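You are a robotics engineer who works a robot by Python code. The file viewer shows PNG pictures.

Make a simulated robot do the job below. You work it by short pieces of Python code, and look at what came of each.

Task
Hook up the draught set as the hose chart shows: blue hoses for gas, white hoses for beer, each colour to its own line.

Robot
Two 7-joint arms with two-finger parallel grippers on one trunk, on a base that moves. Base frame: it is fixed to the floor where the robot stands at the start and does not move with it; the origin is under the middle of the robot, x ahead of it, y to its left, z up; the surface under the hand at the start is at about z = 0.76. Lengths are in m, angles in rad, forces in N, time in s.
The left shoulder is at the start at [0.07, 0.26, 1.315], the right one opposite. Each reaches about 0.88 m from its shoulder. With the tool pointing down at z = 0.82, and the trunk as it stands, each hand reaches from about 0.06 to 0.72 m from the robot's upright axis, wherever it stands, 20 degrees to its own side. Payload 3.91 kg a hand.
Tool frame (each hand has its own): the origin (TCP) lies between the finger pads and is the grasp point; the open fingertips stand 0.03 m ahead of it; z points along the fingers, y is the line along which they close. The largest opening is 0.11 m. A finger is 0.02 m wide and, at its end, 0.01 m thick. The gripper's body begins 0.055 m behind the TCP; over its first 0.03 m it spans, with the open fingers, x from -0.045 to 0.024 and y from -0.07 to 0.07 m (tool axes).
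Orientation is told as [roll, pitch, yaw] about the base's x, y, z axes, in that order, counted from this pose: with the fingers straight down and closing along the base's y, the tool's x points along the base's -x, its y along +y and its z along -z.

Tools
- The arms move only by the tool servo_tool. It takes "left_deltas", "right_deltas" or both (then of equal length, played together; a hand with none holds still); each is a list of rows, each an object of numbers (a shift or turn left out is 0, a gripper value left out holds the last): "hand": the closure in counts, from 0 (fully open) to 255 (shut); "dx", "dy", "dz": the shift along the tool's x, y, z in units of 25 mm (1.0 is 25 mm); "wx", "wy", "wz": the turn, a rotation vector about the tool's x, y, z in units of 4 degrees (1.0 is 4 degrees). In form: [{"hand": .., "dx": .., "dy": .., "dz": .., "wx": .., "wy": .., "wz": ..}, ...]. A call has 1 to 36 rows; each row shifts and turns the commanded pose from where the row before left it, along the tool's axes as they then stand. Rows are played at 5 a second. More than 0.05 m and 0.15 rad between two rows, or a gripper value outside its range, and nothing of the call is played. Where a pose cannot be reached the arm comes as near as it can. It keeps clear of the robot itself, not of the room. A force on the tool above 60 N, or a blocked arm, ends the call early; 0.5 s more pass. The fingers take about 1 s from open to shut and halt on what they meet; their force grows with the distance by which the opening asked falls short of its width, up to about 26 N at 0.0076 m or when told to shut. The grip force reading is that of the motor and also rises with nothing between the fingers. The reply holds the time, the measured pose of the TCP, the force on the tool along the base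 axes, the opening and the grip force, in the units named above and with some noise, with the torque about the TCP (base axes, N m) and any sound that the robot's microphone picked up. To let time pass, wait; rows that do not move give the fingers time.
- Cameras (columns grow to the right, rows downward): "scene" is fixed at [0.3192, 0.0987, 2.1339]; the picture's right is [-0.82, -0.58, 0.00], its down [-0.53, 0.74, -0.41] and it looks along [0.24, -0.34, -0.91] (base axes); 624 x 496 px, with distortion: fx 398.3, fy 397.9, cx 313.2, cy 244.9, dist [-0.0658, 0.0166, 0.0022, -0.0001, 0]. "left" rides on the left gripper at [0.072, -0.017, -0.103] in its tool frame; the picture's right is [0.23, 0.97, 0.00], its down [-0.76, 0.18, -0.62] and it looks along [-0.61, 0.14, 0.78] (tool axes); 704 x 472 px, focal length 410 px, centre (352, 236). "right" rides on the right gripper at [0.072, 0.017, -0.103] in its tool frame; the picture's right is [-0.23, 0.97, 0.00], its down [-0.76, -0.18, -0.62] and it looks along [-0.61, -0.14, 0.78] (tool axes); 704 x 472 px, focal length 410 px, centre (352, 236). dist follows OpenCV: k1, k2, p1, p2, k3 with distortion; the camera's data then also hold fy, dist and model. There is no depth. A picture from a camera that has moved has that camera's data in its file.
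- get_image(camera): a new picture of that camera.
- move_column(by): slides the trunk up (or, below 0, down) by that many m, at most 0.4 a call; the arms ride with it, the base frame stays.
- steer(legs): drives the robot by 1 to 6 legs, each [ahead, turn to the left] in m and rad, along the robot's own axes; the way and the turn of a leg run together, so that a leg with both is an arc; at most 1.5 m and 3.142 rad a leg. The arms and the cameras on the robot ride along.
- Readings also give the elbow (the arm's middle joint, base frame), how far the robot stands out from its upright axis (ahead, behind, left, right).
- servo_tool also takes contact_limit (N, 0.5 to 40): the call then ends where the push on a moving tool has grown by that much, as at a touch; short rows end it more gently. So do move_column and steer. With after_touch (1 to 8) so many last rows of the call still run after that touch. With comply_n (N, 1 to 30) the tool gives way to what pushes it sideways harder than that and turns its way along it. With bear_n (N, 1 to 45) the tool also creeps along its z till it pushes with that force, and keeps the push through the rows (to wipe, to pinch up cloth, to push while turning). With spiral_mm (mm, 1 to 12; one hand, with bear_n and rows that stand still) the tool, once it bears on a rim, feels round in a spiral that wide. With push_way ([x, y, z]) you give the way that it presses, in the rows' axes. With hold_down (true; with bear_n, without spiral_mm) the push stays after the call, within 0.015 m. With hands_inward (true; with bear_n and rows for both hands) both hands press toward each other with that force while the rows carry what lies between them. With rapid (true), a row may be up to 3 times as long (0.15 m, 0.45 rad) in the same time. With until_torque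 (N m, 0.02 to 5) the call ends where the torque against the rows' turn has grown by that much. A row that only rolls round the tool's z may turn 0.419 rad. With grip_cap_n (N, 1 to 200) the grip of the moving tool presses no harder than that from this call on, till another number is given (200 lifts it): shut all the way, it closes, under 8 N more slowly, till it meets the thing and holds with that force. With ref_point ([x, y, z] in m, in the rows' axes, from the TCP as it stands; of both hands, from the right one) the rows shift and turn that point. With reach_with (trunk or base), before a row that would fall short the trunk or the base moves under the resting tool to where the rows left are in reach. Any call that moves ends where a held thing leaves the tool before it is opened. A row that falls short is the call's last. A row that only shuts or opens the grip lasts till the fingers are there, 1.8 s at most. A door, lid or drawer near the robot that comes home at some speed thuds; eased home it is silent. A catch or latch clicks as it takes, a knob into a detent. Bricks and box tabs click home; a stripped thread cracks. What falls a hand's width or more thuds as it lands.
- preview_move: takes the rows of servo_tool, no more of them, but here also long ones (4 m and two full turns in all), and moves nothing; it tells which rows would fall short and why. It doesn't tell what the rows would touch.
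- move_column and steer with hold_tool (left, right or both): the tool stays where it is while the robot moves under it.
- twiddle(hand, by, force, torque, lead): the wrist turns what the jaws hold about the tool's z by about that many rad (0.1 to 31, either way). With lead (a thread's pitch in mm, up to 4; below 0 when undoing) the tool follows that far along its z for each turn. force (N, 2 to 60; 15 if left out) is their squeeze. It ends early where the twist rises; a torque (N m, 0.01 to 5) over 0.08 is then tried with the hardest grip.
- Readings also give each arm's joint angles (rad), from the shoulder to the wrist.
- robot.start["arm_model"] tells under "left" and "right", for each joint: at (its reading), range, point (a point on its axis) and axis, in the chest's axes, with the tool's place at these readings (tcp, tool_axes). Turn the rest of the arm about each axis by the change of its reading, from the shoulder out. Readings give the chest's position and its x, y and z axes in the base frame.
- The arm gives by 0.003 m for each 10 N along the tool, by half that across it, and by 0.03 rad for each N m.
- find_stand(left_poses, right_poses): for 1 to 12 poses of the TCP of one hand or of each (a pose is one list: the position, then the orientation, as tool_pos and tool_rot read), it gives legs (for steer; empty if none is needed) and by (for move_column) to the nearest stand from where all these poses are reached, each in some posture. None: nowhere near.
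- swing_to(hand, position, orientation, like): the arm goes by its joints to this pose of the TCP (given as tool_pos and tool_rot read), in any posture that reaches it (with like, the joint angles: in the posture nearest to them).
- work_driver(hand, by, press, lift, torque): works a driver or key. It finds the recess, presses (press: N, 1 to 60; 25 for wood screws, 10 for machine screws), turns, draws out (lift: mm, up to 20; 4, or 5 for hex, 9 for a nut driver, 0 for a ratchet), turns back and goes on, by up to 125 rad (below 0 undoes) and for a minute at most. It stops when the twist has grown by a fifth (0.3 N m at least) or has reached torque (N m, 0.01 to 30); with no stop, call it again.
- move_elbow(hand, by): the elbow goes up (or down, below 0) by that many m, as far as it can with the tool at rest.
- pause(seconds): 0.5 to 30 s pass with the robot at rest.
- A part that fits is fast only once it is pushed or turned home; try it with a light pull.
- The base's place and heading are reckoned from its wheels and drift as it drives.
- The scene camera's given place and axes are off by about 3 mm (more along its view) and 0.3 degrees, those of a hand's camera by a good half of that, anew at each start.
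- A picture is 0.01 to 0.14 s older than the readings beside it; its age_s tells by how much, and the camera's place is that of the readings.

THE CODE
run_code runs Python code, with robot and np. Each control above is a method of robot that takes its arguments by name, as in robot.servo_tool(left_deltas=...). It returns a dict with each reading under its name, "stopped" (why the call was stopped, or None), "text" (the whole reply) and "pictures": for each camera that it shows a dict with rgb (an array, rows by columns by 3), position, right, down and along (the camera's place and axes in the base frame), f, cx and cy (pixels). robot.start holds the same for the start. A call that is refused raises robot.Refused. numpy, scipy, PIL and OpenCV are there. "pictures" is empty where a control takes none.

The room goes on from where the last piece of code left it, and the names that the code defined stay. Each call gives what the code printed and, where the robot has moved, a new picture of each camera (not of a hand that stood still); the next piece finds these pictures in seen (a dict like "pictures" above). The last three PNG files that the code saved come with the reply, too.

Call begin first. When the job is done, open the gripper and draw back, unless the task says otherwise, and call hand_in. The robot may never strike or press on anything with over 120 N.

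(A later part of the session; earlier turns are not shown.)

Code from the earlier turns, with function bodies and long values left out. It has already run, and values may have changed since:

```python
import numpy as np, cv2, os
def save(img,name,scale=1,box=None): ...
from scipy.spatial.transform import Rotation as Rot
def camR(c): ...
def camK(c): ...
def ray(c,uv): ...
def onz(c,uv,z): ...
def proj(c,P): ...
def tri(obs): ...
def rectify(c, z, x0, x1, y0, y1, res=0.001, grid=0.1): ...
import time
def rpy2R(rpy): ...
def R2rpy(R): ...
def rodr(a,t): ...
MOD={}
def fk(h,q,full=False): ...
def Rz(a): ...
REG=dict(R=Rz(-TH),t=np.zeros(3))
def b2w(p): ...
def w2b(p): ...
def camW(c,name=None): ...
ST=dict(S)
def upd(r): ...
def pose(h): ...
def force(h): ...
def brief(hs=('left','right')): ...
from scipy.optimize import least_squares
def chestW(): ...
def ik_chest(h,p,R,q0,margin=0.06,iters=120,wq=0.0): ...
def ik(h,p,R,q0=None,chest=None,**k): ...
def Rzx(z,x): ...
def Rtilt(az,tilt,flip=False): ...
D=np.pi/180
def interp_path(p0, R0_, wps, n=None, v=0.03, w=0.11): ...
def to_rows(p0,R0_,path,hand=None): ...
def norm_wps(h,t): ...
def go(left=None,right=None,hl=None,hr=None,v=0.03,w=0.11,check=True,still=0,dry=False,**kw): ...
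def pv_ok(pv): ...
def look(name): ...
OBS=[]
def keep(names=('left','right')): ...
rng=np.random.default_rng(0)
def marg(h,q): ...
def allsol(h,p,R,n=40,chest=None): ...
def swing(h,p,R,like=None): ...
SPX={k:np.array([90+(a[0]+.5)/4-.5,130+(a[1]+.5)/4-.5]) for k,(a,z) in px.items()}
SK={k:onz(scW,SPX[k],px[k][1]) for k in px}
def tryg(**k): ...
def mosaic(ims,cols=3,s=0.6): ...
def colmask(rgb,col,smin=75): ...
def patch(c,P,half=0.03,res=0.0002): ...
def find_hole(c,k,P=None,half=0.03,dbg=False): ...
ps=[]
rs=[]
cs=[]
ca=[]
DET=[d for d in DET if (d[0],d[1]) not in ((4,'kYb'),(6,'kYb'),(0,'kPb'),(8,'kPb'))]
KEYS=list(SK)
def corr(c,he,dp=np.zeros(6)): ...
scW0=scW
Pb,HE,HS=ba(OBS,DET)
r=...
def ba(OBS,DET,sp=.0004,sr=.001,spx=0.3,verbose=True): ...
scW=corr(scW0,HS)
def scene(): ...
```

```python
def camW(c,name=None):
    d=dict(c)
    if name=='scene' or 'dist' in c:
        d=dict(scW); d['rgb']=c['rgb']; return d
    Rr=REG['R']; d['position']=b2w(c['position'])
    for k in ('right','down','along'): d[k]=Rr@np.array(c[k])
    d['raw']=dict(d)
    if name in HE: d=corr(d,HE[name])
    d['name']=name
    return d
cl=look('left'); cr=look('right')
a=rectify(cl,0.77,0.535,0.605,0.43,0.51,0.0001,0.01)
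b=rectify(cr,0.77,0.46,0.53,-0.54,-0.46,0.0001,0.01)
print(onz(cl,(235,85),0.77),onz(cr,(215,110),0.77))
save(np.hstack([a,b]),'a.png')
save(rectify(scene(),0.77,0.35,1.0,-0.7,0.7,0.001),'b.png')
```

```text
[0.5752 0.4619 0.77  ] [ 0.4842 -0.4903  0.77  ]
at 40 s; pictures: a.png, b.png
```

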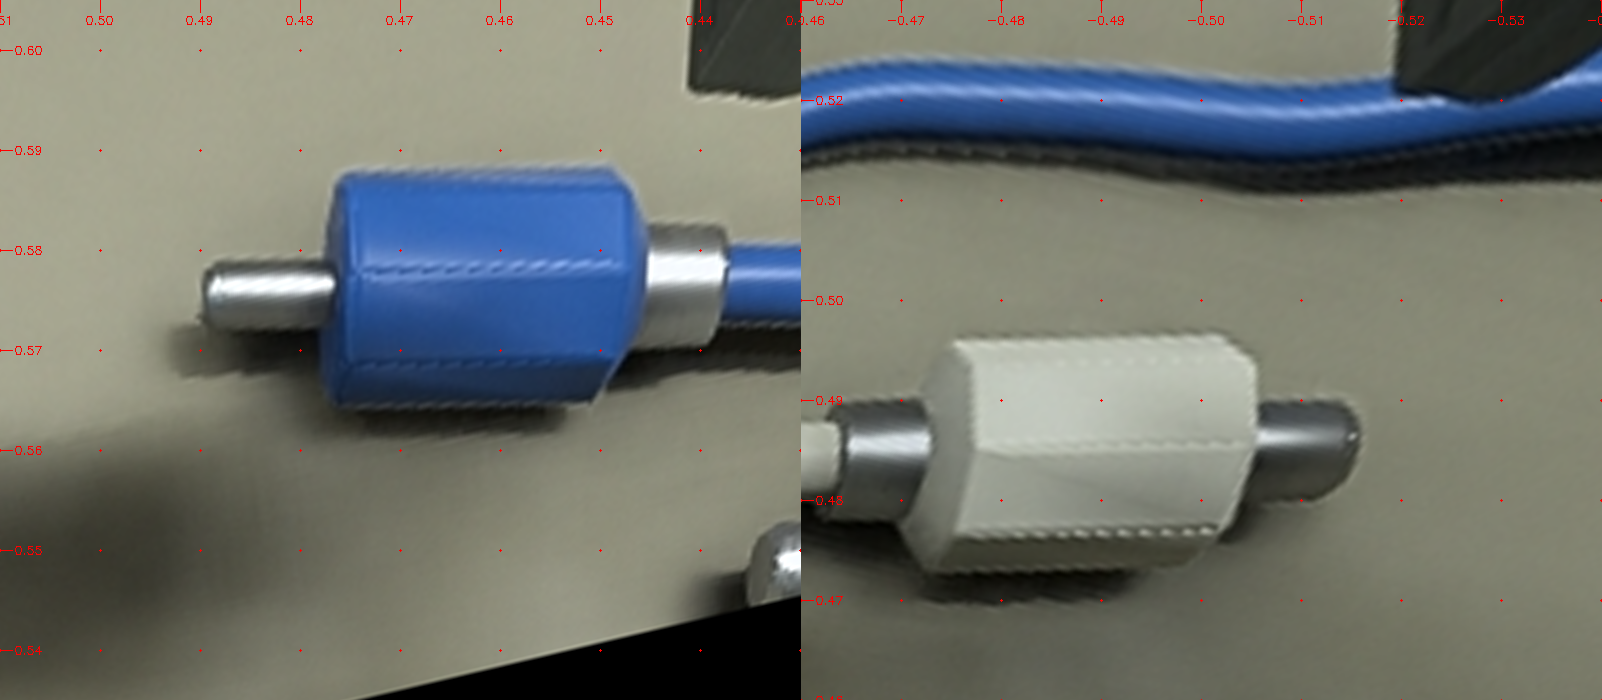

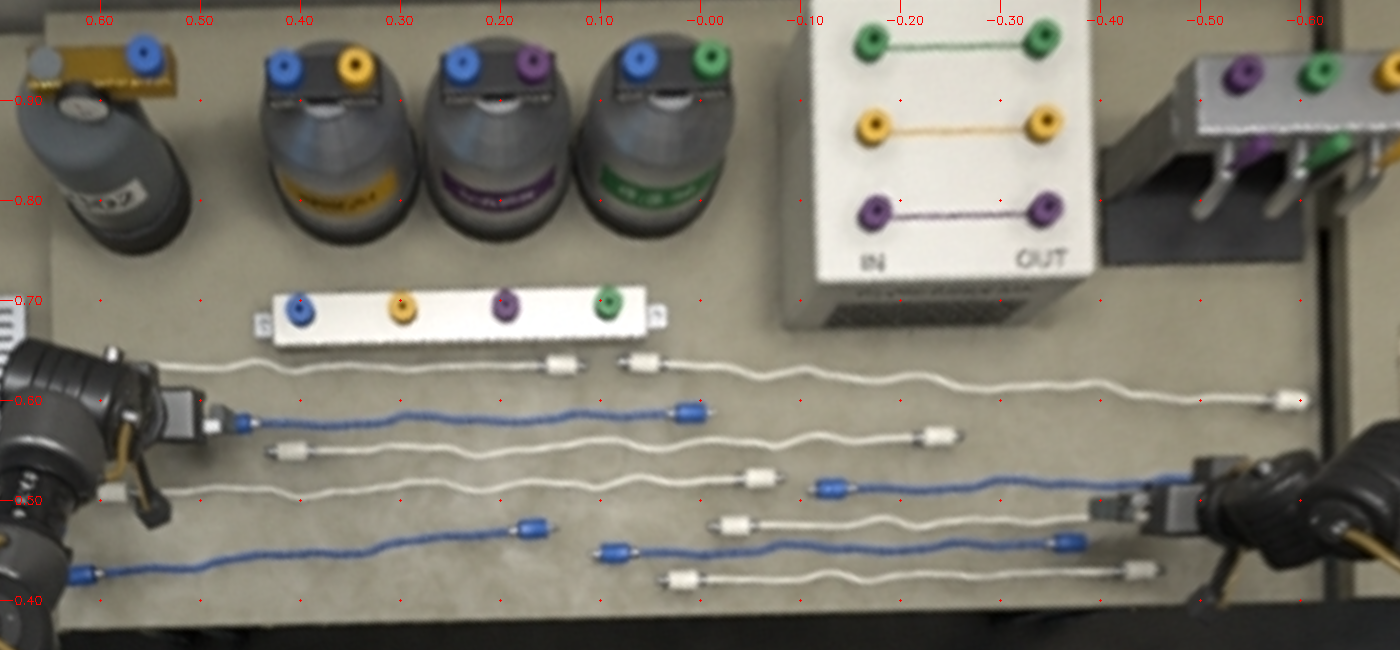

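```python
UP=np.array([0,0,1.])
S_C=0.019; N_C=0.0198     # plug centre in the tool, along stem / across
sT=np.array([1,0,1.])/2**.5; nT=np.array([-1,0,1.])/2**.5
BODY=0.030; STEM=0.012
def pick_pose(c,az,zt=0.76,sc=S_C,nc=N_C):
    R=Rtilt(az,45*D,True); c=np.array([c[0],c[1],zt+0.010])
    return c-R@(sc*sT+nc*nT),R
def ins_pose(k,az,h=0.0):
    R=Rtilt(az,45*D); c=SK[k]+UP*(BODY/2+h)
    return c-R@(S_C*sT+N_C*nT),R
SEEDS=[np.array(a) for a in ([0.7,0.4,-0.8,1.0,-0.7,-1.5,-0.3],[1.2,0.4,-1.3,1.1,-0.7,-0.7,1.7],[0.3,0.3,-0.3,1.5,0,-1.5,0],[1.0,0.4,-1.8,1.0,-0.5,0.4,-2.4],[0.7,0.1,-1.1,0.8,0.3,-1.7,-1.1],[0.2,0.6,-0.9,1.6,0.3,-1.7,-1.0])]
def best(h,p,R,chest):
    b=None
    for mg in (0.45,0.25,0.08):
        for s0 in SEEDS:
            q,e=ik(h,p,R,s0,chest=chest,iters=35,margin=mg)
            if e<1e-3: return marg(h,q).min(),q
    return None
def ch(u,v,hd,z): return (np.array([u,v,z]),Rz(hd))
t0=time.time()
for z in (1.31,1.2,1.1):
    for du in (0.36,0.44,0.52,0.60):
        print('z',z,'du',du,[ (v,(lambda b: None if b is None else round(float(b[0]),2))(best('left',*pick_pose((du,v),90*D),ch(0,0,0,z)))) for v in (0.0,0.1,0.2,0.3,0.45,0.6,0.7)])
print(time.time()-t0)
```

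```text
z 1.31 du 0.36 [(0.0, None), (0.1, None), (0.2, None), (0.3, None), (0.45, 0.08), (0.6, 0.42), (0.7, 0.64)]
z 1.31 du 0.44 [(0.0, None), (0.1, None), (0.2, None), (0.3, None), (0.45, 0.09), (0.6, 0.48), (0.7, 0.71)]
z 1.31 du 0.52 [(0.0, None), (0.1, 0.13), (0.2, None), (0.3, 0.08), (0.45, 0.27), (0.6, 0.65), (0.7, 0.64)]
z 1.31 du 0.6 [(0.0, None), (0.1, None), (0.2, 0.15), (0.3, 0.45), (0.45, 0.56), (0.6, 0.45), (0.7, None)]
z 1.2 du 0.36 [(0.0, None), (0.1, None), (0.2, 0.08), (0.3, None), (0.45, None), (0.6, 0.09), (0.7, 0.25)]
z 1.2 du 0.44 [(0.0, None), (0.1, None), (0.2, None), (0.3, None), (0.45, None), (0.6, 0.09), (0.7, 0.26)]
z 1.2 du 0.52 [(0.0, None), (0.1, None), (0.2, None), (0.3, None), (0.45, 0.08), (0.6, 0.25), (0.7, 0.49)]
z 1.2 du 0.6 [(0.0, None), (0.1, 0.1), (0.2, 0.08), (0.3, None), (0.45, 0.09), (0.6, 0.5), (0.7, 0.55)]
z 1.1 du 0.36 [(0.0, None), (0.1, None), (0.2, 0.08), (0.3, 0.08), (0.45, None), (0.6, None), (0.7, 0.08)]
z 1.1 du 0.44 [(0.0, None), (0.1, None), (0.2, 0.08), (0.3, None), (0.45, None), (0.6, None), (0.7, 0.08)]
z 1.1 du 0.52 [(0.0, None), (0.1, None), (0.2, None), (0.3, None), (0.45, None), (0.6, 0.08), (0.7, 0.25)]
z 1.1 du 0.6 [(0.0, None), (0.1, None), (0.2, None), (0.3, None), (0.45, None), (0.6, 0.12), (0.7, 0.5)]
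13.356689453125
at 40 s; pictures: none, as the robot has not moved
```

```python
def insp(c,az):
    R=Rtilt(az,45*D); c=np.array(c)+UP*BODY/2
    return c-R@(S_C*sT+N_C*nT),R
t0=time.time()
for z in (1.31,1.2):
    for (du,zz) in ((0.62,0.815),(0.77,0.98),(0.82,0.94)):
        for az in (0,-30,-55):
            print('z',z,'du',du,'az',az,[ (v,(lambda b: None if b is None else round(float(b[0]),2))(best('left',*insp((du,v,zz),az*D),ch(0,0,0,z)))) for v in (-0.1,0.0,0.1,0.25,0.4)])
print(time.time()-t0)
```

```text
z 1.31 du 0.62 az 0 [(-0.1, 0.25), (0.0, 0.48), (0.1, 0.65), (0.25, 0.63), (0.4, 0.56)]
z 1.31 du 0.62 az -30 [(-0.1, 0.45), (0.0, 0.45), (0.1, 0.46), (0.25, 0.45), (0.4, 1.11)]
z 1.31 du 0.62 az -55 [(-0.1, 0.45), (0.0, 0.45), (0.1, 0.45), (0.25, 1.04), (0.4, 0.99)]
z 1.31 du 0.77 az 0 [(-0.1, 0.08), (0.0, 0.28), (0.1, 0.45), (0.25, 0.49), (0.4, 0.55)]
z 1.31 du 0.77 az -30 [(-0.1, 0.25), (0.0, 0.45), (0.1, 0.45), (0.25, 0.73), (0.4, 0.49)]
z 1.31 du 0.77 az -55 [(-0.1, 0.08), (0.0, 0.45), (0.1, 0.68), (0.25, 0.46), (0.4, 0.25)]
z 1.31 du 0.82 az 0 [(-0.1, None), (0.0, 0.13), (0.1, 0.45), (0.25, 0.47), (0.4, 0.62)]
z 1.31 du 0.82 az -30 [(-0.1, None), (0.0, 0.25), (0.1, 0.45), (0.25, 0.47), (0.4, 0.45)]
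z 1.31 du 0.82 az -55 [(-0.1, None), (0.0, None), (0.1, None), (0.25, None), (0.4, None)]
z 1.2 du 0.62 az 0 [(-0.1, 0.29), (0.0, 0.51), (0.1, 0.56), (0.25, 0.57), (0.4, 0.7)]
z 1.2 du 0.62 az -30 [(-0.1, 0.45), (0.0, 0.46), (0.1, 0.73), (0.25, 0.71), (0.4, 0.89)]
z 1.2 du 0.62 az -55 [(-0.1, 0.45), (0.0, 0.45), (0.1, 0.45), (0.25, 0.82), (0.4, 0.77)]
z 1.2 du 0.77 az 0 [(-0.1, 0.08), (0.0, 0.25), (0.1, 0.37), (0.25, 0.47), (0.4, 0.52)]
z 1.2 du 0.77 az -30 [(-0.1, 0.25), (0.0, 0.48), (0.1, 0.45), (0.25, 0.47), (0.4, 0.48)]
z 1.2 du 0.77 az -55 [(-0.1, 0.26), (0.0, 0.45), (0.1, 0.48), (0.25, 0.45), (0.4, 0.45)]
z 1.2 du 0.82 az 0 [(-0.1, None), (0.0, 0.25), (0.1, 0.45), (0.25, 0.46), (0.4, 0.58)]
z 1.2 du 0.82 az -30 [(-0.1, None), (0.0, 0.25), (0.1, 0.45), (0.25, 0.45), (0.4, 0.54)]
z 1.2 du 0.82 az -55 [(-0.1, None), (0.0, 0.25), (0.1, 0.45), (0.25, 0.45), (0.4, None)]
6.938764810562134
at 40 s; pictures: none, as the robot has not moved
```

```python
def bestr(h,p,R,chest,n=10):
    r=MOD[h]['rng']
    for mg in (0.35,0.2,0.06):
        for i in range(n):
            q0=SEEDS[i] if i<3 else r[:,0]+(r[:,1]-r[:,0])*(0.1+0.8*rng.random(7))
            q,e=ik(h,p,R,q0,chest=chest,iters=30,margin=mg)
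            if e<1e-3: return marg(h,q).min(),q
t0=time.time()
f=lambda b: None if b is None else round(float(b[0]),2)
for z in (1.41,1.36):
    for du in (0.38,0.46,0.54):
        bs=[(v,bestr('left',*pick_pose((du,v),90*D),ch(0,0,0,z))) for v in (0.1,0.2,0.3,0.4,0.5,0.6)]
        print('out z',z,'du',du,[(v,f(b)) for v,b in bs],[None if b is None else b[1].round(2) for v,b in bs[1:3]])
for z in (1.36,1.25):
    for du in (0.38,0.46,0.54):
        print('in z',z,'du',du,[(v,f(bestr('left',*pick_pose((du,v),-90*D),ch(0,0,0,z),6))) for v in (-0.4,-0.3,-0.2,0.0,0.2,0.4)])
print(time.time()-t0)
```

```text
out z 1.41 du 0.38 [(0.1, 0.2), (0.2, 0.11), (0.3, 0.16), (0.4, 0.3), (0.5, 0.51), (0.6, 0.77)] [array([ 0.36,  0.06, -0.93,  1.05, -0.69, -1.89, -0.05]), array([ 0.3 ,  0.26, -0.84,  1.21, -0.77, -1.85, -0.09])]
out z 1.41 du 0.46 [(0.1, None), (0.2, 0.35), (0.3, 0.35), (0.4, 0.45), (0.5, 0.64), (0.6, 0.76)] [array([ 0.59, -0.05, -1.02,  0.65, -0.66, -1.65, -0.1 ]), array([ 0.52,  0.18, -0.94,  0.88, -0.75, -1.66, -0.11])]
out z 1.41 du 0.54 [(0.1, None), (0.2, None), (0.3, 0.35), (0.4, 0.43), (0.5, 0.35), (0.6, None)] [None, array([ 0.71, -0.  , -1.05,  0.38, -0.24, -1.38, -0.61])]
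out z 1.36 du 0.38 [(0.1, None), (0.2, None), (0.3, 0.06), (0.4, 0.1), (0.5, 0.32), (0.6, 0.61)] [None, array([ 1.11, -0.05, -2.51,  1.29, -1.41, -0.25,  1.65])]
out z 1.36 du 0.46 [(0.1, 0.17), (0.2, 0.08), (0.3, 0.11), (0.4, 0.23), (0.5, 0.44), (0.6, 0.71)] [array([ 0.49,  0.02, -0.83,  0.98, -0.71, -1.93, -0.18]), array([ 0.43,  0.21, -0.72,  1.15, -0.8 , -1.9 , -0.22])]
out z 1.36 du 0.54 [(0.1, None), (0.2, 0.28), (0.3, 0.37), (0.4, 0.46), (0.5, 0.64), (0.6, 0.55)] [array([ 0.76, -0.12, -0.99,  0.45, -0.52, -1.59, -0.34]), array([ 0.68,  0.12, -0.9 ,  0.74, -0.67, -1.64, -0.31])]
in z 1.36 du 0.38 [(-0.4, None), (-0.3, None), (-0.2, 0.21), (0.0, 0.35), (0.2, 0.35), (0.4, 0.2)]
in z 1.36 du 0.46 [(-0.4, None), (-0.3, None), (-0.2, 0.2), (0.0, 0.46), (0.2, 0.39), (0.4, 0.2)]
in z 1.36 du 0.54 [(-0.4, None), (-0.3, None), (-0.2, None), (0.0, 0.35), (0.2, 0.35), (0.4, None)]
in z 1.25 du 0.38 [(-0.4, None), (-0.3, 0.13), (-0.2, 0.41), (0.0, 0.41), (0.2, 0.38), (0.4, None)]
in z 1.25 du 0.46 [(-0.4, None), (-0.3, None), (-0.2, 0.35), (0.0, 0.45), (0.2, 0.35), (0.4, 0.36)]
in z 1.25 du 0.54 [(-0.4, None), (-0.3, None), (-0.2, 0.06), (0.0, 0.39), (0.2, 0.35), (0.4, 0.37)]
12.23402214050293
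at 40 s; pictures: none, as the robot has not moved
```

```python
def note(r):
    extra=[l for l in r['text'].split('\n') if not any(l.startswith(s) for s in ('t:','left_','right_','trunk tr','robot x','stands out','chest ','left joints','right joints'))]
    if extra: print('  >>',' | '.join(extra))
    return r
def go(left=None,right=None,hl=None,hr=None,v=0.03,w=0.11,check=True,still=0,dry=False,**kw):
    T={h:norm_wps(h,t) for h,t in (('left',left),('right',right)) if t is not None}
    n=max(interp_path(*pose(h),T[h],None,v,w) for h in T)
    rows={h:to_rows(*pose(h),interp_path(*pose(h),T[h],n,v,w),hl if h=='left' else hr)+[{'dx':0.0}]*still for h in T}
    n+=still
    for i in range(0,n,36):
        a={h+'_deltas':rows[h][i:i+36] for h in T}
        if check:
            pv=robot.preview_move(**a); 
            if dry: print(pv['text']); return pv_ok(pv)
            if not pv_ok(pv):
                print('PREVIEW:',pv['text']); raise RuntimeError('would fall short')
        r=note(upd(robot.servo_tool(**a,**kw)))
        if r['stopped']: print('STOPPED',r['stopped']); break
    return r
def hand(h,counts,n=4,**kw):
    return note(upd(robot.servo_tool(**{h+'_deltas':[{'hand':int(counts)}]*n},**kw)))
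go(left=([0.56,0.45,0.96],None),right=([0.50,-0.38,0.98],None))
go(left=([0.60,0.15,0.98],Rtilt(0,45*D)),right=([0.55,-0.10,0.99],Rtilt(75*D,65*D)),hl=190,hr=0,still=3)
brief()
cr=look('right'); 
p,R=pose('left')
im=cr['rgb'].copy()
im=cv2.resize(im,None,fx=2,fy=2,interpolation=cv2.INTER_CUBIC)
o=ST['left_opening']/2
for P in ([0,-o,0],[0.01,-o,0.03],[-0.01,-o,0.03],[0.01,-o-.01,0.03],[-0.01,-o-.01,0.03],[0.024,-0.07,-0.055],[-0.045,-0.07,-0.055],[0.072,-0.017,-0.103]):
    uv=proj(cr,p+R@np.array(P))*2+0.5; cv2.drawMarker(im,tuple(int(round(a)) for a in uv),(255,0,0),0,10,1)
save(im[::-1,::-1].copy()[250:],'a.png')
```

```text
left p [0.6004 0.1489 0.9794] z [ 0.703 -0.002 -0.712] x [-0.712 -0.006 -0.703] F [ 0.1  0.6 -0.3] open 0.0283 gf 0.1 q [ 1.39  0.43 -1.75  1.82 -1.12 -0.98  2.81] elb [0.42 0.39 1.24]
right p [ 0.5495 -0.0998  0.989 ] z [ 0.231  0.875 -0.426] x [-0.122 -0.409 -0.904] F [0.1 0.6 0. ] open 0.1097 gf 0.0 q [ 1.27  0.75 -1.86  1.72 -0.07  0.19  1.16] elb [ 0.35 -0.49  1.22]
t 46.4 stopped None chest z 1.3137
at 46 s; pictures: scene, right, left, a.png
```

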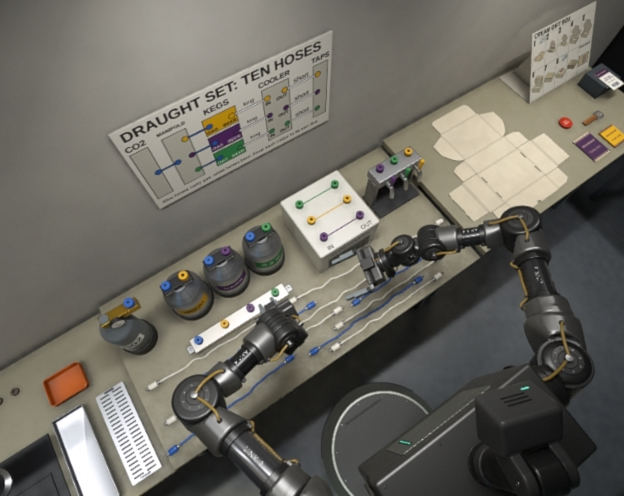

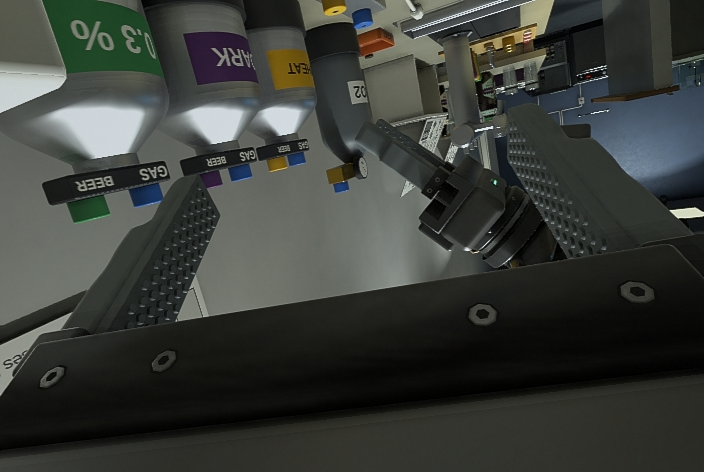

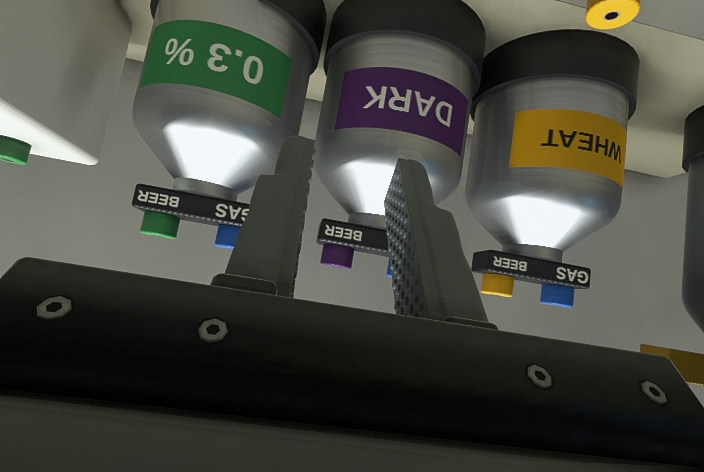

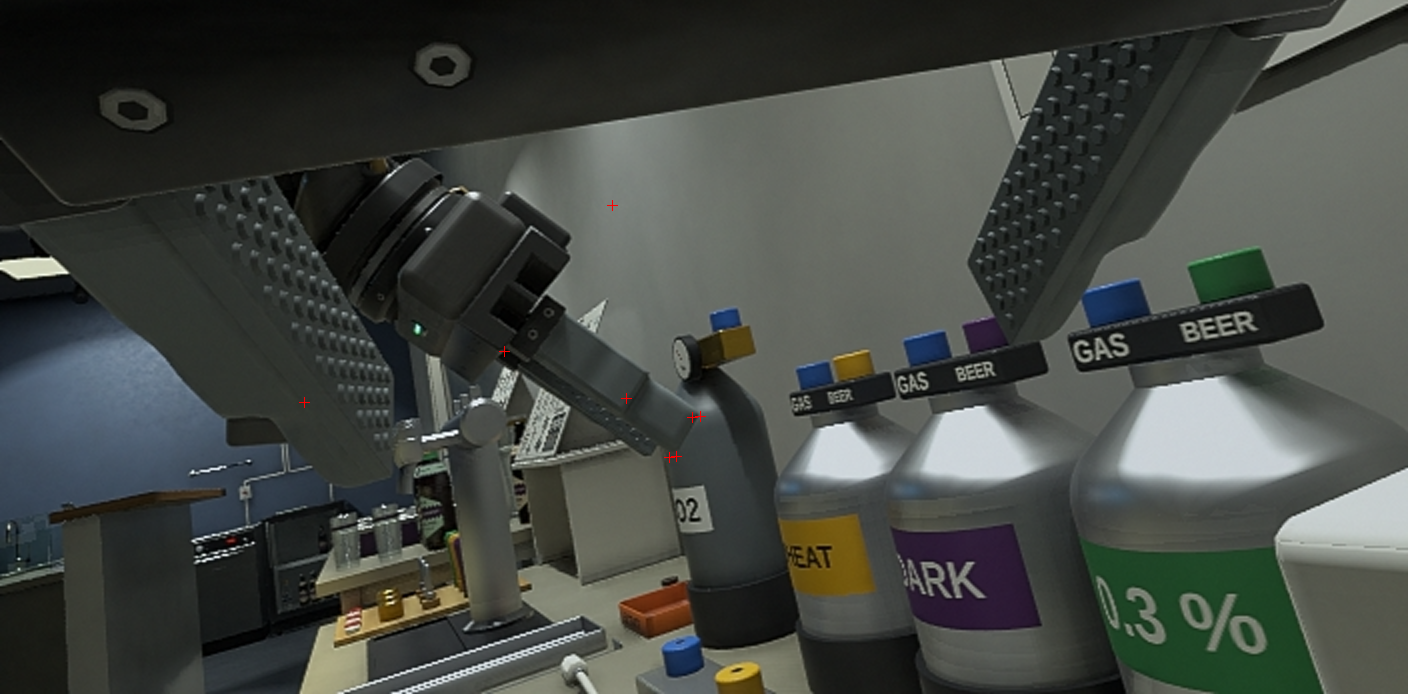

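```python
HOSE={'W1':((0.63,0.595),(0.635,0.138)),'W2':((0.637,0.06),(0.600,-0.591)),'B1':((0.576,0.462),(0.588,0.01)),'W3':((0.548,0.41),(0.563,-0.239)),
'W4':((0.508,0.587),(0.522,-0.061)),'B2':((0.512,-0.131),(0.515,-0.585)),'W5':((0.475,-0.036),(0.485,-0.489)),'B3':((0.425,0.62),(0.472,0.167)),
'B4':((0.447,0.086),(0.458,-0.37)),'W6':((0.42,0.018),(0.43,-0.44))}
def column(z,**kw):
    by=z-ST['chest position'][2]
    if abs(by)>0.004: return note(upd(robot.move_column(by=float(by),**kw)))
SG={'left':1,'right':-1}
go(left=([0.55,0.32,0.93],Rtilt(-45*D,45*D)),right=([0.55,-0.28,0.93],Rtilt(45*D,45*D)),hl=180,hr=180)
column(1.36); brief()
for h,c in zip(('left','right'),HOSE['W3']):
    p,R=pick_pose(c,SG[h]*90*D)
    for dz in (0,0.06,0.12):
        s=allsol(h,p+UP*dz,R,15); print(h,dz,[(round(float(a[0]),2),a[1].round(2)) for a in s[:2]])
    go(**{h:(p+UP*0.07,R)},dry=True)
```

```text
left p [0.5492 0.3216 0.9797] z [ 0.506 -0.496 -0.705] x [-0.497  0.5   -0.709] F [-0.3  0.5 -0.4] open 0.0326 gf 0.1 q [ 1.36  1.06 -2.03  1.79 -0.18 -0.09  1.33] elb [0.27 0.58 1.3 ]
right p [ 0.5507 -0.2791  0.9789] z [ 0.503  0.498 -0.707] x [-0.499 -0.5   -0.708] F [ 0.3 -1.   0. ] open 0.0324 gf 0.2 q [ 1.31  1.01 -1.94  1.84 -0.22 -0.19  1.36] elb [ 0.29 -0.57  1.29]
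t 50.2 stopped None chest z 1.3596
left 0 [(0.58, array([ 0.75,  0.28, -0.99,  0.68, -0.87, -1.42, -0.18])), (0.55, array([ 0.78,  0.27, -1.03,  0.65, -0.92, -1.39, -0.11]))]
left 0.06 [(0.24, array([ 0.63,  0.33, -1.12,  1.02,  0.95, -1.77, -1.8 ])), (0.23, array([ 0.58,  0.36, -0.66,  1.11, -0.63, -1.78, -0.58]))]
left 0.12 [(0.07, array([ 1.4 ,  0.18, -2.41,  1.11, -1.39, -0.2 ,  1.09])), (0.07, array([ 1.39,  0.18, -2.4 ,  1.1 , -1.4 , -0.2 ,  1.08]))]
every row is in reach
right 0 [(0.36, array([ 0.71, -0.04, -1.  ,  0.56, -0.03, -1.6 , -0.82])), (0.3, array([ 0.7 , -0.1 , -1.02,  0.47,  0.4 , -1.55, -1.2 ]))]
right 0.06 [(0.14, array([ 0.69,  0.07, -1.11,  0.91,  0.38, -1.86, -1.2 ])), (0.14, array([ 0.69,  0.08, -1.06,  0.93,  0.25, -1.86, -1.1 ]))]
right 0.12 []
right hand would fall short: row 18 (row 18: joint 3, 5 at its end (1 is at the shoulder); short by 0.005 m and 0.035 rad; another posture of the arm reaches the last pose; with reach_with the robot looks for a place from which the rows are in reach)
at 50 s; pictures: scene, right, left
```

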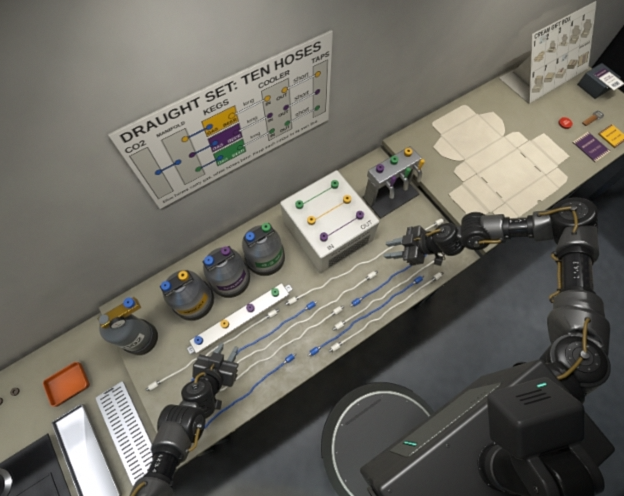

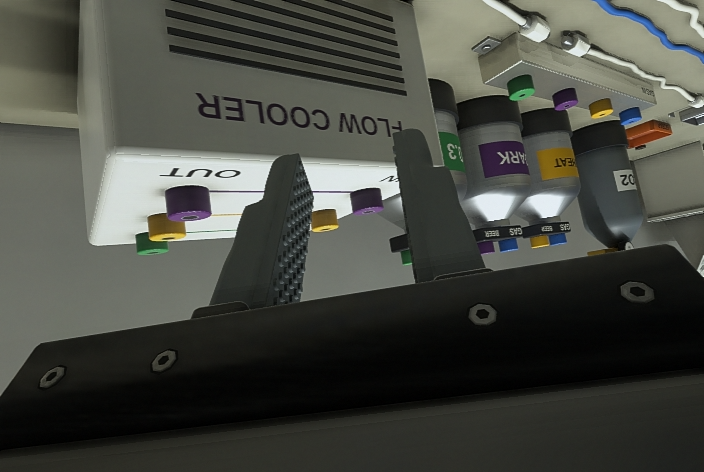

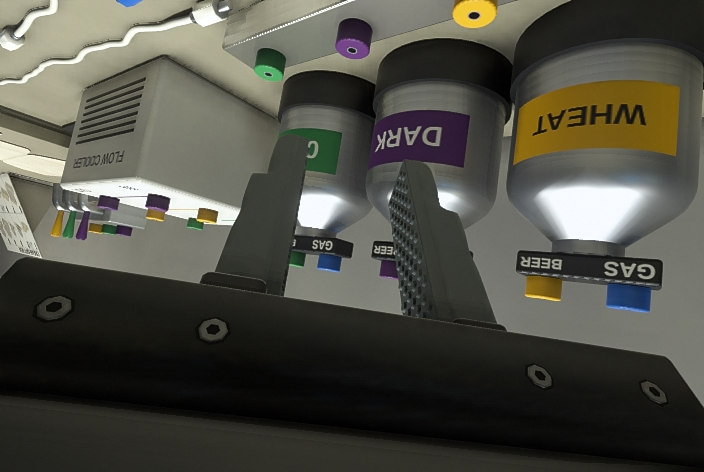

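```python
def sd_box(P,lo,hi):
    lo=np.array(lo);hi=np.array(hi); d=np.maximum(lo-P,P-hi)
    return np.linalg.norm(np.maximum(d,0),axis=1)+np.minimum(d.max(1),0)
def sd_cyl(P,c,r,z0,z1):
    d=np.c_[np.hypot(P[:,0]-c[0],P[:,1]-c[1])-r,np.maximum(z0-P[:,2],P[:,2]-z1)]
    return np.linalg.norm(np.maximum(d,0),axis=1)+np.minimum(d.max(1),0)
PLUGGED=set()
def env(P):
    o={'table':sd_box(P,(0.38,-3,0.70),(1.1,3,0.760)),'wall':0.975-P[:,0],
       'manifold':sd_box(P,(0.655,0.045,0.7),(0.708,0.44,0.801)),
       'cooler':sd_box(P,(0.675,-0.325,0.7),(0.93,-0.08,0.925)),
       'tapbar':sd_box(P,(0.80,-0.60,0.7),(0.865,-0.40,0.955)),
       'handles':sd_box(P,(0.735,-0.58,0.85),(0.79,-0.425,0.985)),
       'co2':np.minimum(sd_cyl(P,(0.80,0.555),0.058,0.7,0.99),sd_box(P,(0.755,0.46,0.99),(0.825,0.60,1.04))),
       'faucet':sd_box(P,(0.4,0.95,0.7),(1.0,1.6,1.05))}
    for k in 'YPG':
        c=(SK['k'+k+'g']+SK['k'+k+'b'])/2
        o['keg'+k]=np.minimum.reduce([sd_cyl(P,c,0.068,0.7,0.90),sd_cyl(P,c,0.05,0.7,0.93),sd_box(P,(c[0]-0.018,c[1]-0.05,0.9),(c[0]+0.018,c[1]+0.05,0.971))])
    for k in SK:
        o[k]=sd_cyl(P,SK[k],0.0135,SK[k][2]-0.02,SK[k][2]+(0.045 if k in PLUGGED else 0))
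    return o
def grid(xs,ys,zs): return np.array([[x,y,z] for x in xs for y in ys for z in zs],float)
def hand_parts(h,op):
    s=-1 if h=='left' else 1; o=op/2
    f=np.r_[grid((-0.01,0.01),(-o-0.01,-o,o,o+0.01),(0.03,0.015,0)),grid((-0.011,0.011),(-o-0.018,-o,o,o+0.018),(-0.005,-0.03,-0.055))]
    b=grid((-0.045,-0.01,0.024),np.linspace(-0.07,0.07,7),(-0.055,-0.085))
    cam=np.array([0.072,0.017*s,-0.103])+grid((-0.018,0,0.018),(-0.018,0,0.018),(-0.018,0,0.018))
    w=np.array([[0,0,-0.11],[0,0,-0.15],[0,0,-0.19]])
    return [('finger',f,0),('body',b,0),('cam',cam,0),('wrist',w,0.05)]
def clear(h,p,R,op=0.03,q=None):
    parts=[(n,p+P@R.T,r) for n,P,r in hand_parts(h,op)]
    if q is not None:
        pc,Rc=chestW(); pts=pc+fk(h,q,True)[2]@Rc.T
        parts.append(('forearm',np.array([pts[5]+(pts[4]-pts[5])*t for t in (0,.5,1)]+[pts[4]+(pts[3]-pts[4])*t for t in (.25,.5,.75,1)]),0.06))
    out={}
    for n,P,r in parts:
        e=env(P); k=min(e,key=lambda k:e[k].min()); out[n]=(round(float(e[k].min()-r),3),k)
    return out
def path_clear(h,wps,op=0.03):
    T=norm_wps(h,wps); n=interp_path(*pose(h),T,None,0.015,0.08); q=np.array(ST[h+'_joint angles']); worst={}
    for p,R in interp_path(*pose(h),T,n):
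        q,e=ik(h,p,R,q,iters=15,margin=0.02)
        for k,v in clear(h,p,R,op,q).items():
            if k not in worst or v[0]<worst[k][0]: worst[k]=v
    return worst
def safe(left=None,right=None,mins=None,**kw):
    mins=dict(dict(finger=0.008,body=0.008,cam=0.008,wrist=0.008,forearm=0.015),**(mins or {}))
    for h,t in (('left',left),('right',right)):
        if t is None: continue
        w=path_clear(h,t,max(0.02,ST[h+'_opening']))
        bad={k:v for k,v in w.items() if v[0]<mins[k]}
        if bad: print('CLEARANCE',h,bad); raise RuntimeError('too close')
    return go(left=left,right=right,**kw)
W={}
for h,c in zip(('left','right'),HOSE['W3']):
    p,R=pick_pose(c,SG[h]*90*D)
    W[h]=[(p+UP*0.09+np.array([-0.03,0,0]),Rtilt(SG[h]*90*D,0,True)),(p+UP*0.04,R)]
    print(h,path_clear(h,W[h])); go(**{h:W[h]},dry=True)
```

```text
left {'finger': (0.042, 'table'), 'body': (0.052, 'manifold'), 'cam': (0.163, 'mB'), 'wrist': (0.098, 'table'), 'forearm': (0.134, 'mY')}
every row is in reach
right {'finger': (0.042, 'table'), 'body': (0.042, 'cooler'), 'cam': (0.111, 'cooler'), 'wrist': (0.062, 'cooler'), 'forearm': (0.072, 'cooler')}
every row is in reach
at 50 s; pictures: scene
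```

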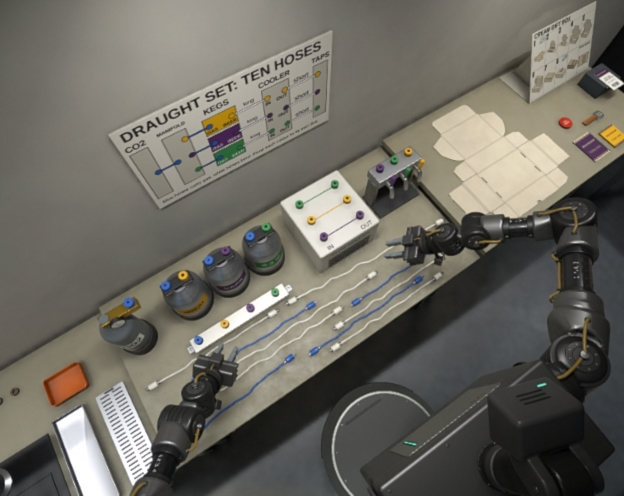

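```python
safe(left=W['left'],right=W['right'],still=3); brief()
HV={h:look(h) for h in ('left','right')}
ims=[rectify(HV[h],0.77,c[0]-0.035,c[0]+0.035,c[1]-0.04,c[1]+0.04,0.0001,0.01) for h,c in zip(('left','right'),HOSE['W3'])]
save(np.hstack([i[:700,:800] for i in ims]),'a.png')
```

```text
left p [0.5481 0.3904 0.8301] z [-0.003  0.705 -0.709] x [0.001 0.71  0.705] F [0.6 0.6 0.5] open 0.0326 gf 0.1 q [ 1.15  0.1  -2.33  0.67 -1.3  -0.26  0.85] elb [0.4  0.28 1.19]
right p [ 0.5629 -0.2189  0.83  ] z [ 0.001 -0.706 -0.708] x [-0.003 -0.708  0.706] F [0.5 0.2 0.3] open 0.0324 gf 0.0 q [ 0.99 -0.22 -1.25  0.04 -1.03 -1.19  0.08] elb [ 0.38 -0.15  1.17]
t 56.5 stopped None chest z 1.3605
at 56 s; pictures: scene, right, left, a.png
```

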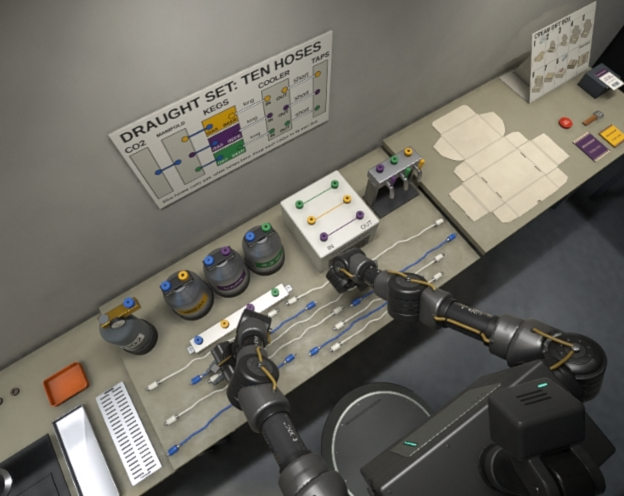

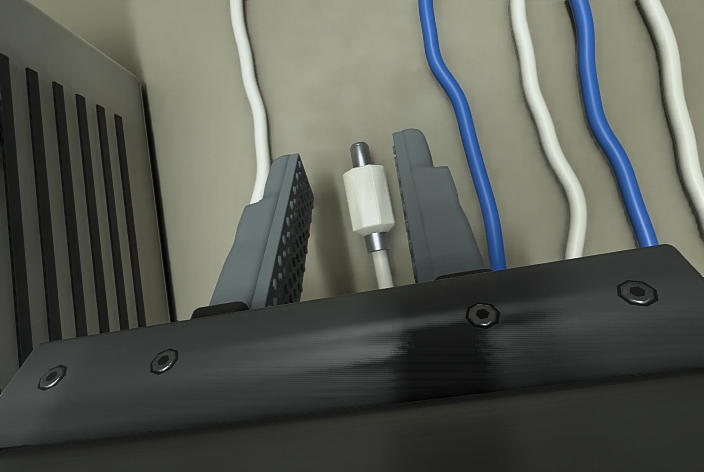

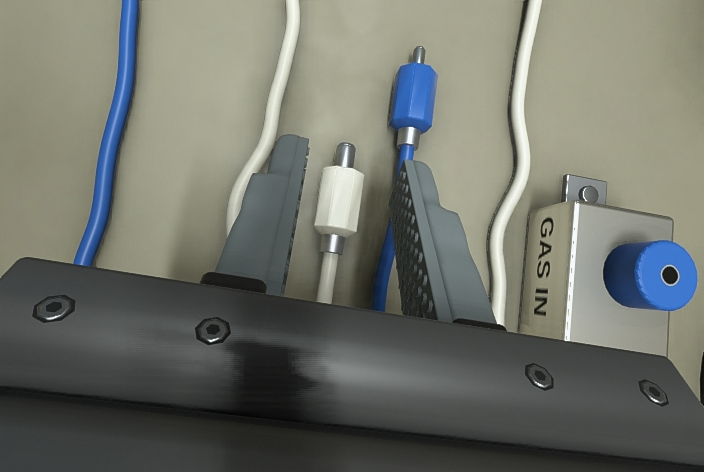

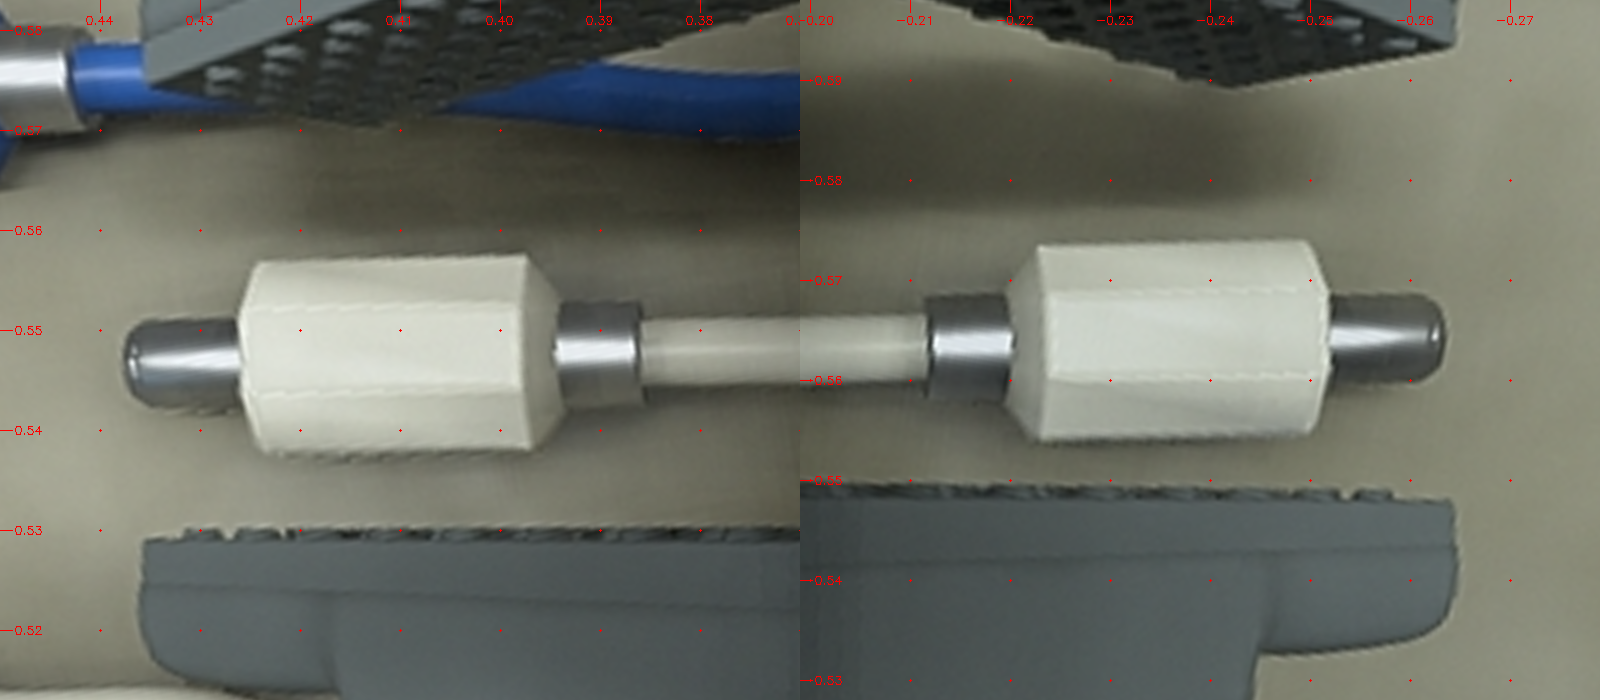

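```python
from scipy.spatial import ConvexHull
from scipy.optimize import minimize
RC=0.0101; HF=RC*np.cos(np.pi/8)
FRONT=0.0145; TIP=0.0265
def ring(s,r,n=8,ph=np.pi/8):
    a=ph+np.arange(n)*2*np.pi/n; return np.c_[np.full(n,s),r*np.cos(a),r*np.sin(a)]
def plug_parts(col):
    rs=0.0044 if col=='W' else 0.0029
    body=np.r_[ring(-0.013,RC),ring(0.0135,RC),ring(FRONT,RC-0.001),ring(-0.017,0.006)]
    stem=np.r_[ring(FRONT,rs,16),ring(TIP-0.002,rs,16),ring(TIP,rs-0.0018,16)]
    fer=np.r_[ring(-0.017,0.005,16),ring(-0.025,0.005,16)]
    return body,stem,fer
PP={c:plug_parts(c) for c in 'WB'}
def outline(c,col,P,Rp,step=1.5):
    # Rp columns: axis, side, third
    hulls=[]
    for part in PP[col]:
        uv=proj(c,P+part@Rp.T); hulls.append(cv2.convexHull(uv.astype(np.float32))[:,0,:].astype(float))
    pts=[];nr=[];ids=[]
    for j,H in enumerate(hulls):
        A=H;B=np.roll(H,-1,0); L=np.linalg.norm(B-A,axis=1); cum=np.r_[0,np.cumsum(L)]
        N=(90,40,30)[j]; t=(np.arange(N)+.5)/N*cum[-1]; i=np.searchsorted(cum,t)-1
        d=(B-A)[i]/L[i,None]; p=A[i]+d*(t-cum[i])[:,None]; n=np.c_[d[:,1],-d[:,0]]
        if j>0:
            Hb=hulls[0]; e=np.roll(Hb,-1,0)-Hb; e/=np.linalg.norm(e,axis=1)[:,None]
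            ins=(((p[:,None,:]-Hb[None])*np.c_[e[:,1],-e[:,0]][None]).sum(2)<1.5).all(1)
            p=p[~ins];n=n[~ins]
        pts.append(p);nr.append(n);ids.append(np.full(len(p),j))
    return np.concatenate(pts),np.concatenate(nr),np.concatenate(ids)
def grads(rgb,sig):
    f=cv2.GaussianBlur(rgb.astype(np.float32),(0,0),sig)
    return cv2.Sobel(f,-1,1,0,ksize=1)*0.5*sig,cv2.Sobel(f,-1,0,1,ksize=1)*0.5*sig
def samp(im,p):
    return cv2.remap(im,p[:,0].astype(np.float32)[None],p[:,1].astype(np.float32)[None],cv2.INTER_LINEAR)[0]
def escore(c,G,col,P,Rp,wb=1.0):
    p,n,ids=outline(c,col,P,Rp)
    g=samp(G[0],p)*n[:,:1]+samp(G[1],p)*n[:,1:]
    m=np.linalg.norm(g,axis=1)
    if col=='W': m=np.where(ids==0,np.maximum(-g.sum(1)/1.732,0),m)
    else: m=np.where(ids==0,np.maximum(g[:,0]-g[:,2],0)*0.9,m)
    v=np.sqrt(m/12+0.05)
    return (wb*v[ids==0].mean()+0.6*(v[ids==1].mean() if (ids==1).any() else 0)+0.3*(v[ids==2].mean() if (ids==2).any() else 0))/(wb+0.9)
def fit(c,col,fn,x0,scale,starts=None,sigs=(2.5,1.2,0.8),prior=None):
    x0=np.array(x0,float);scale=np.array(scale,float); x=np.zeros(len(x0))
    for i,sig in enumerate(sigs):
        G=grads(c['rgb'],sig)
        f=lambda x:-escore(c,G,col,*fn(x0+x*scale))+(0 if prior is None else prior(x0+x*scale))
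        if i==0 and starts is not None: x=min(starts,key=f)
        r=minimize(f,x,method='Nelder-Mead',options=dict(initial_simplex=np.r_[[x],x+np.eye(len(x))*sig*0.4],xatol=0.02,fatol=1e-4,maxfev=300)); x=r.x
    return x0+x*scale,-r.fun
def overlay(c,col,P,Rp,half=60,sc=4):
    p,n,ids=outline(c,col,P,Rp); m=proj(c,P).astype(int)
    x0,y0=m[0]-half,m[1]-half
    big=cv2.copyMakeBorder(np.ascontiguousarray(c['rgb']),200,200,200,200,cv2.BORDER_CONSTANT)
    im=cv2.resize(big[y0+200:y0+200+2*half,x0+200:x0+200+2*half],None,fx=sc,fy=sc,interpolation=cv2.INTER_CUBIC)
    for a in p: cv2.circle(im,(int(round((a[0]-x0+.5)*sc-.5)),int(round((a[1]-y0+.5)*sc-.5))),1,(255,0,0),-1)
    return im
ZT=0.760
def fit_table(c,col,cen,az,rad=0.008,daz=0.0):
    fn=lambda x:(np.array([x[0],x[1],ZT+HF]),Rz(x[2]))
    g=np.arange(-rad,rad+1e-9,0.0016)/0.001
    st=[np.array([a,b,k]) for a in g for b in g for k in ([0.] if daz==0 else np.arange(-daz,daz+1e-6,0.15)/0.04)]
    x,s=fit(c,col,fn,[cen[0],cen[1],az],[0.001,0.001,0.04],st)
    return x,s,overlay(c,col,*fn(x))
ims=[];FT={}
for h,cn in zip(('left','right'),HOSE['W3']):
    t0=time.time(); x,s,im=fit_table(HV[h],'W',cn,SG[h]*90*D); print(h,x[:2],x[2]/D,s,time.time()-t0); ims.append(im); FT[h]=x
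x,s,im=fit_table(HV['left'],'B',HOSE['B1'][0],90*D); print(x[:2],x[2]/D,s); ims.append(im)
save(np.hstack(ims),'a.png')
```

```text
left [0.5474 0.4096] 91.57076147304308 1.1700770303721064 0.43141961097717285
right [ 0.564  -0.2368] -89.29654895551968 1.2098999726909552 0.2615396976470947
[0.5749 0.4665] 91.36475090906296 1.1170530540220014
at 56 s; pictures: a.png
```

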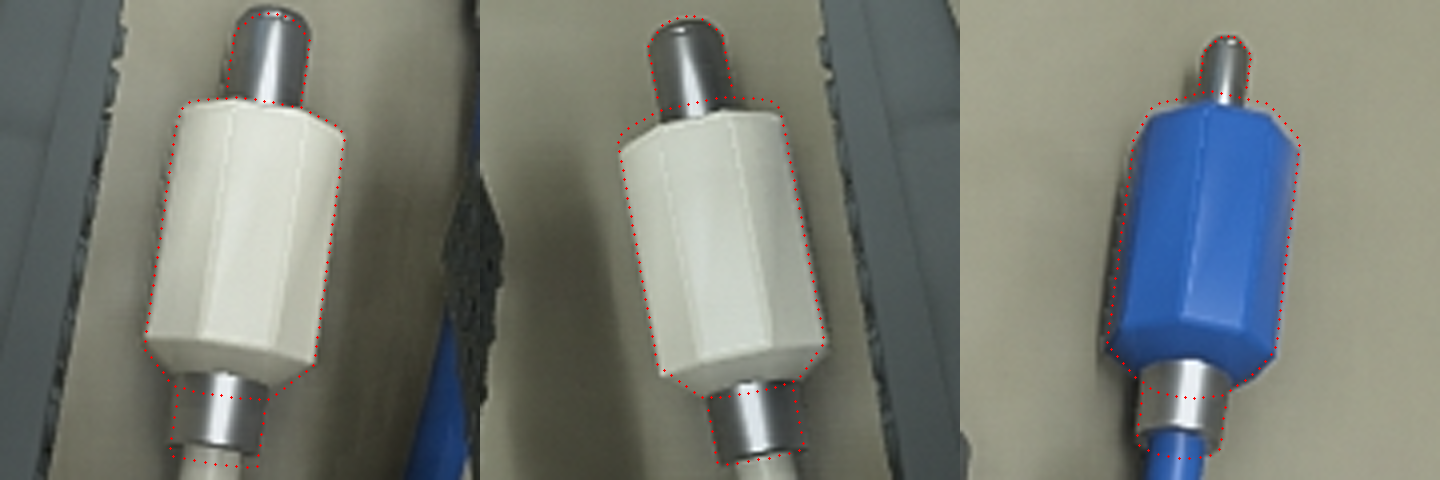

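```python
N_C=0.0283+0.001-HF
def pick_pose(c,az,zt=None,sc=None,nc=None):
    R=Rtilt(az,45*D,True); c=np.array([c[0],c[1],(ZT if zt is None else zt)+HF])
    return c-R@((S_C if sc is None else sc)*sT+(N_C if nc is None else nc)*nT),R
column(1.34,hold_tool='both')
tg={h:pick_pose(FT[h][:2],FT[h][2]) for h in FT}
go(left=(tg['left'][0]+UP*0.012,tg['left'][1]),right=(tg['right'][0]+UP*0.012,tg['right'][1]),hl=188,hr=188,v=0.012,still=3); brief()
HV2={h:look(h) for h in ('left','right')}
def mkparts(Lp,tip,rc,cone,fe,rs):
    body=np.r_[ring(-Lp/2,rc),ring(Lp/2,rc),ring(-Lp/2-cone,0.0058)]
    stem=np.r_[ring(Lp/2,rs,16),ring(tip-0.002,rs,16),ring(tip,rs-0.0018,16)]
    fer=np.r_[ring(-Lp/2-cone,0.005,16),ring(-fe,0.005,16)]
    return body,stem,fer
PP['W']=mkparts(0.026,0.026,RC,0.004,0.0245,0.0044); PP['B']=mkparts(0.026,0.026,RC,0.004,0.0245,0.0029)
ims=[]
for h in ('left','right'):
    for c in (HV[h],HV2[h]):
        x,s,im=fit_table(c,'W',FT[h][:2],FT[h][2],0.002); print(h,x[:2],x[2]/D,s); ims.append(im)
save(np.hstack(ims),'a.png',0.8)
```

```text
left p [0.5496 0.3909 0.8001] z [-0.009  0.707 -0.707] x [-0.021  0.707  0.707] F [-0.3  0.2  0.2] open 0.0291 gf 0.1 q [ 1.12  0.08 -2.32  0.58 -1.29 -0.25  0.82] elb [0.4  0.27 1.16]
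right p [ 0.5653 -0.2194  0.8025] z [ 0.005 -0.711 -0.703] x [ 0.006 -0.703  0.711] F [0.8 0.7 0. ] open 0.0291 gf 0.1 q [ 0.95 -0.16 -1.15  0.16 -0.97 -1.32  0.02] elb [ 0.38 -0.17  1.14]
t 59.4 stopped None chest z 1.3393
left [0.5474 0.4107] 91.56762584716019 1.289479091775767
left [0.5482 0.41  ] 91.32728612399852 1.3205168176625544
right [ 0.564  -0.2366] -89.25128963556462 1.3100934013746628
right [ 0.5647 -0.2359] -88.8976479098789 1.2418516547474918
at 59 s; pictures: scene, right, left, a.png
```

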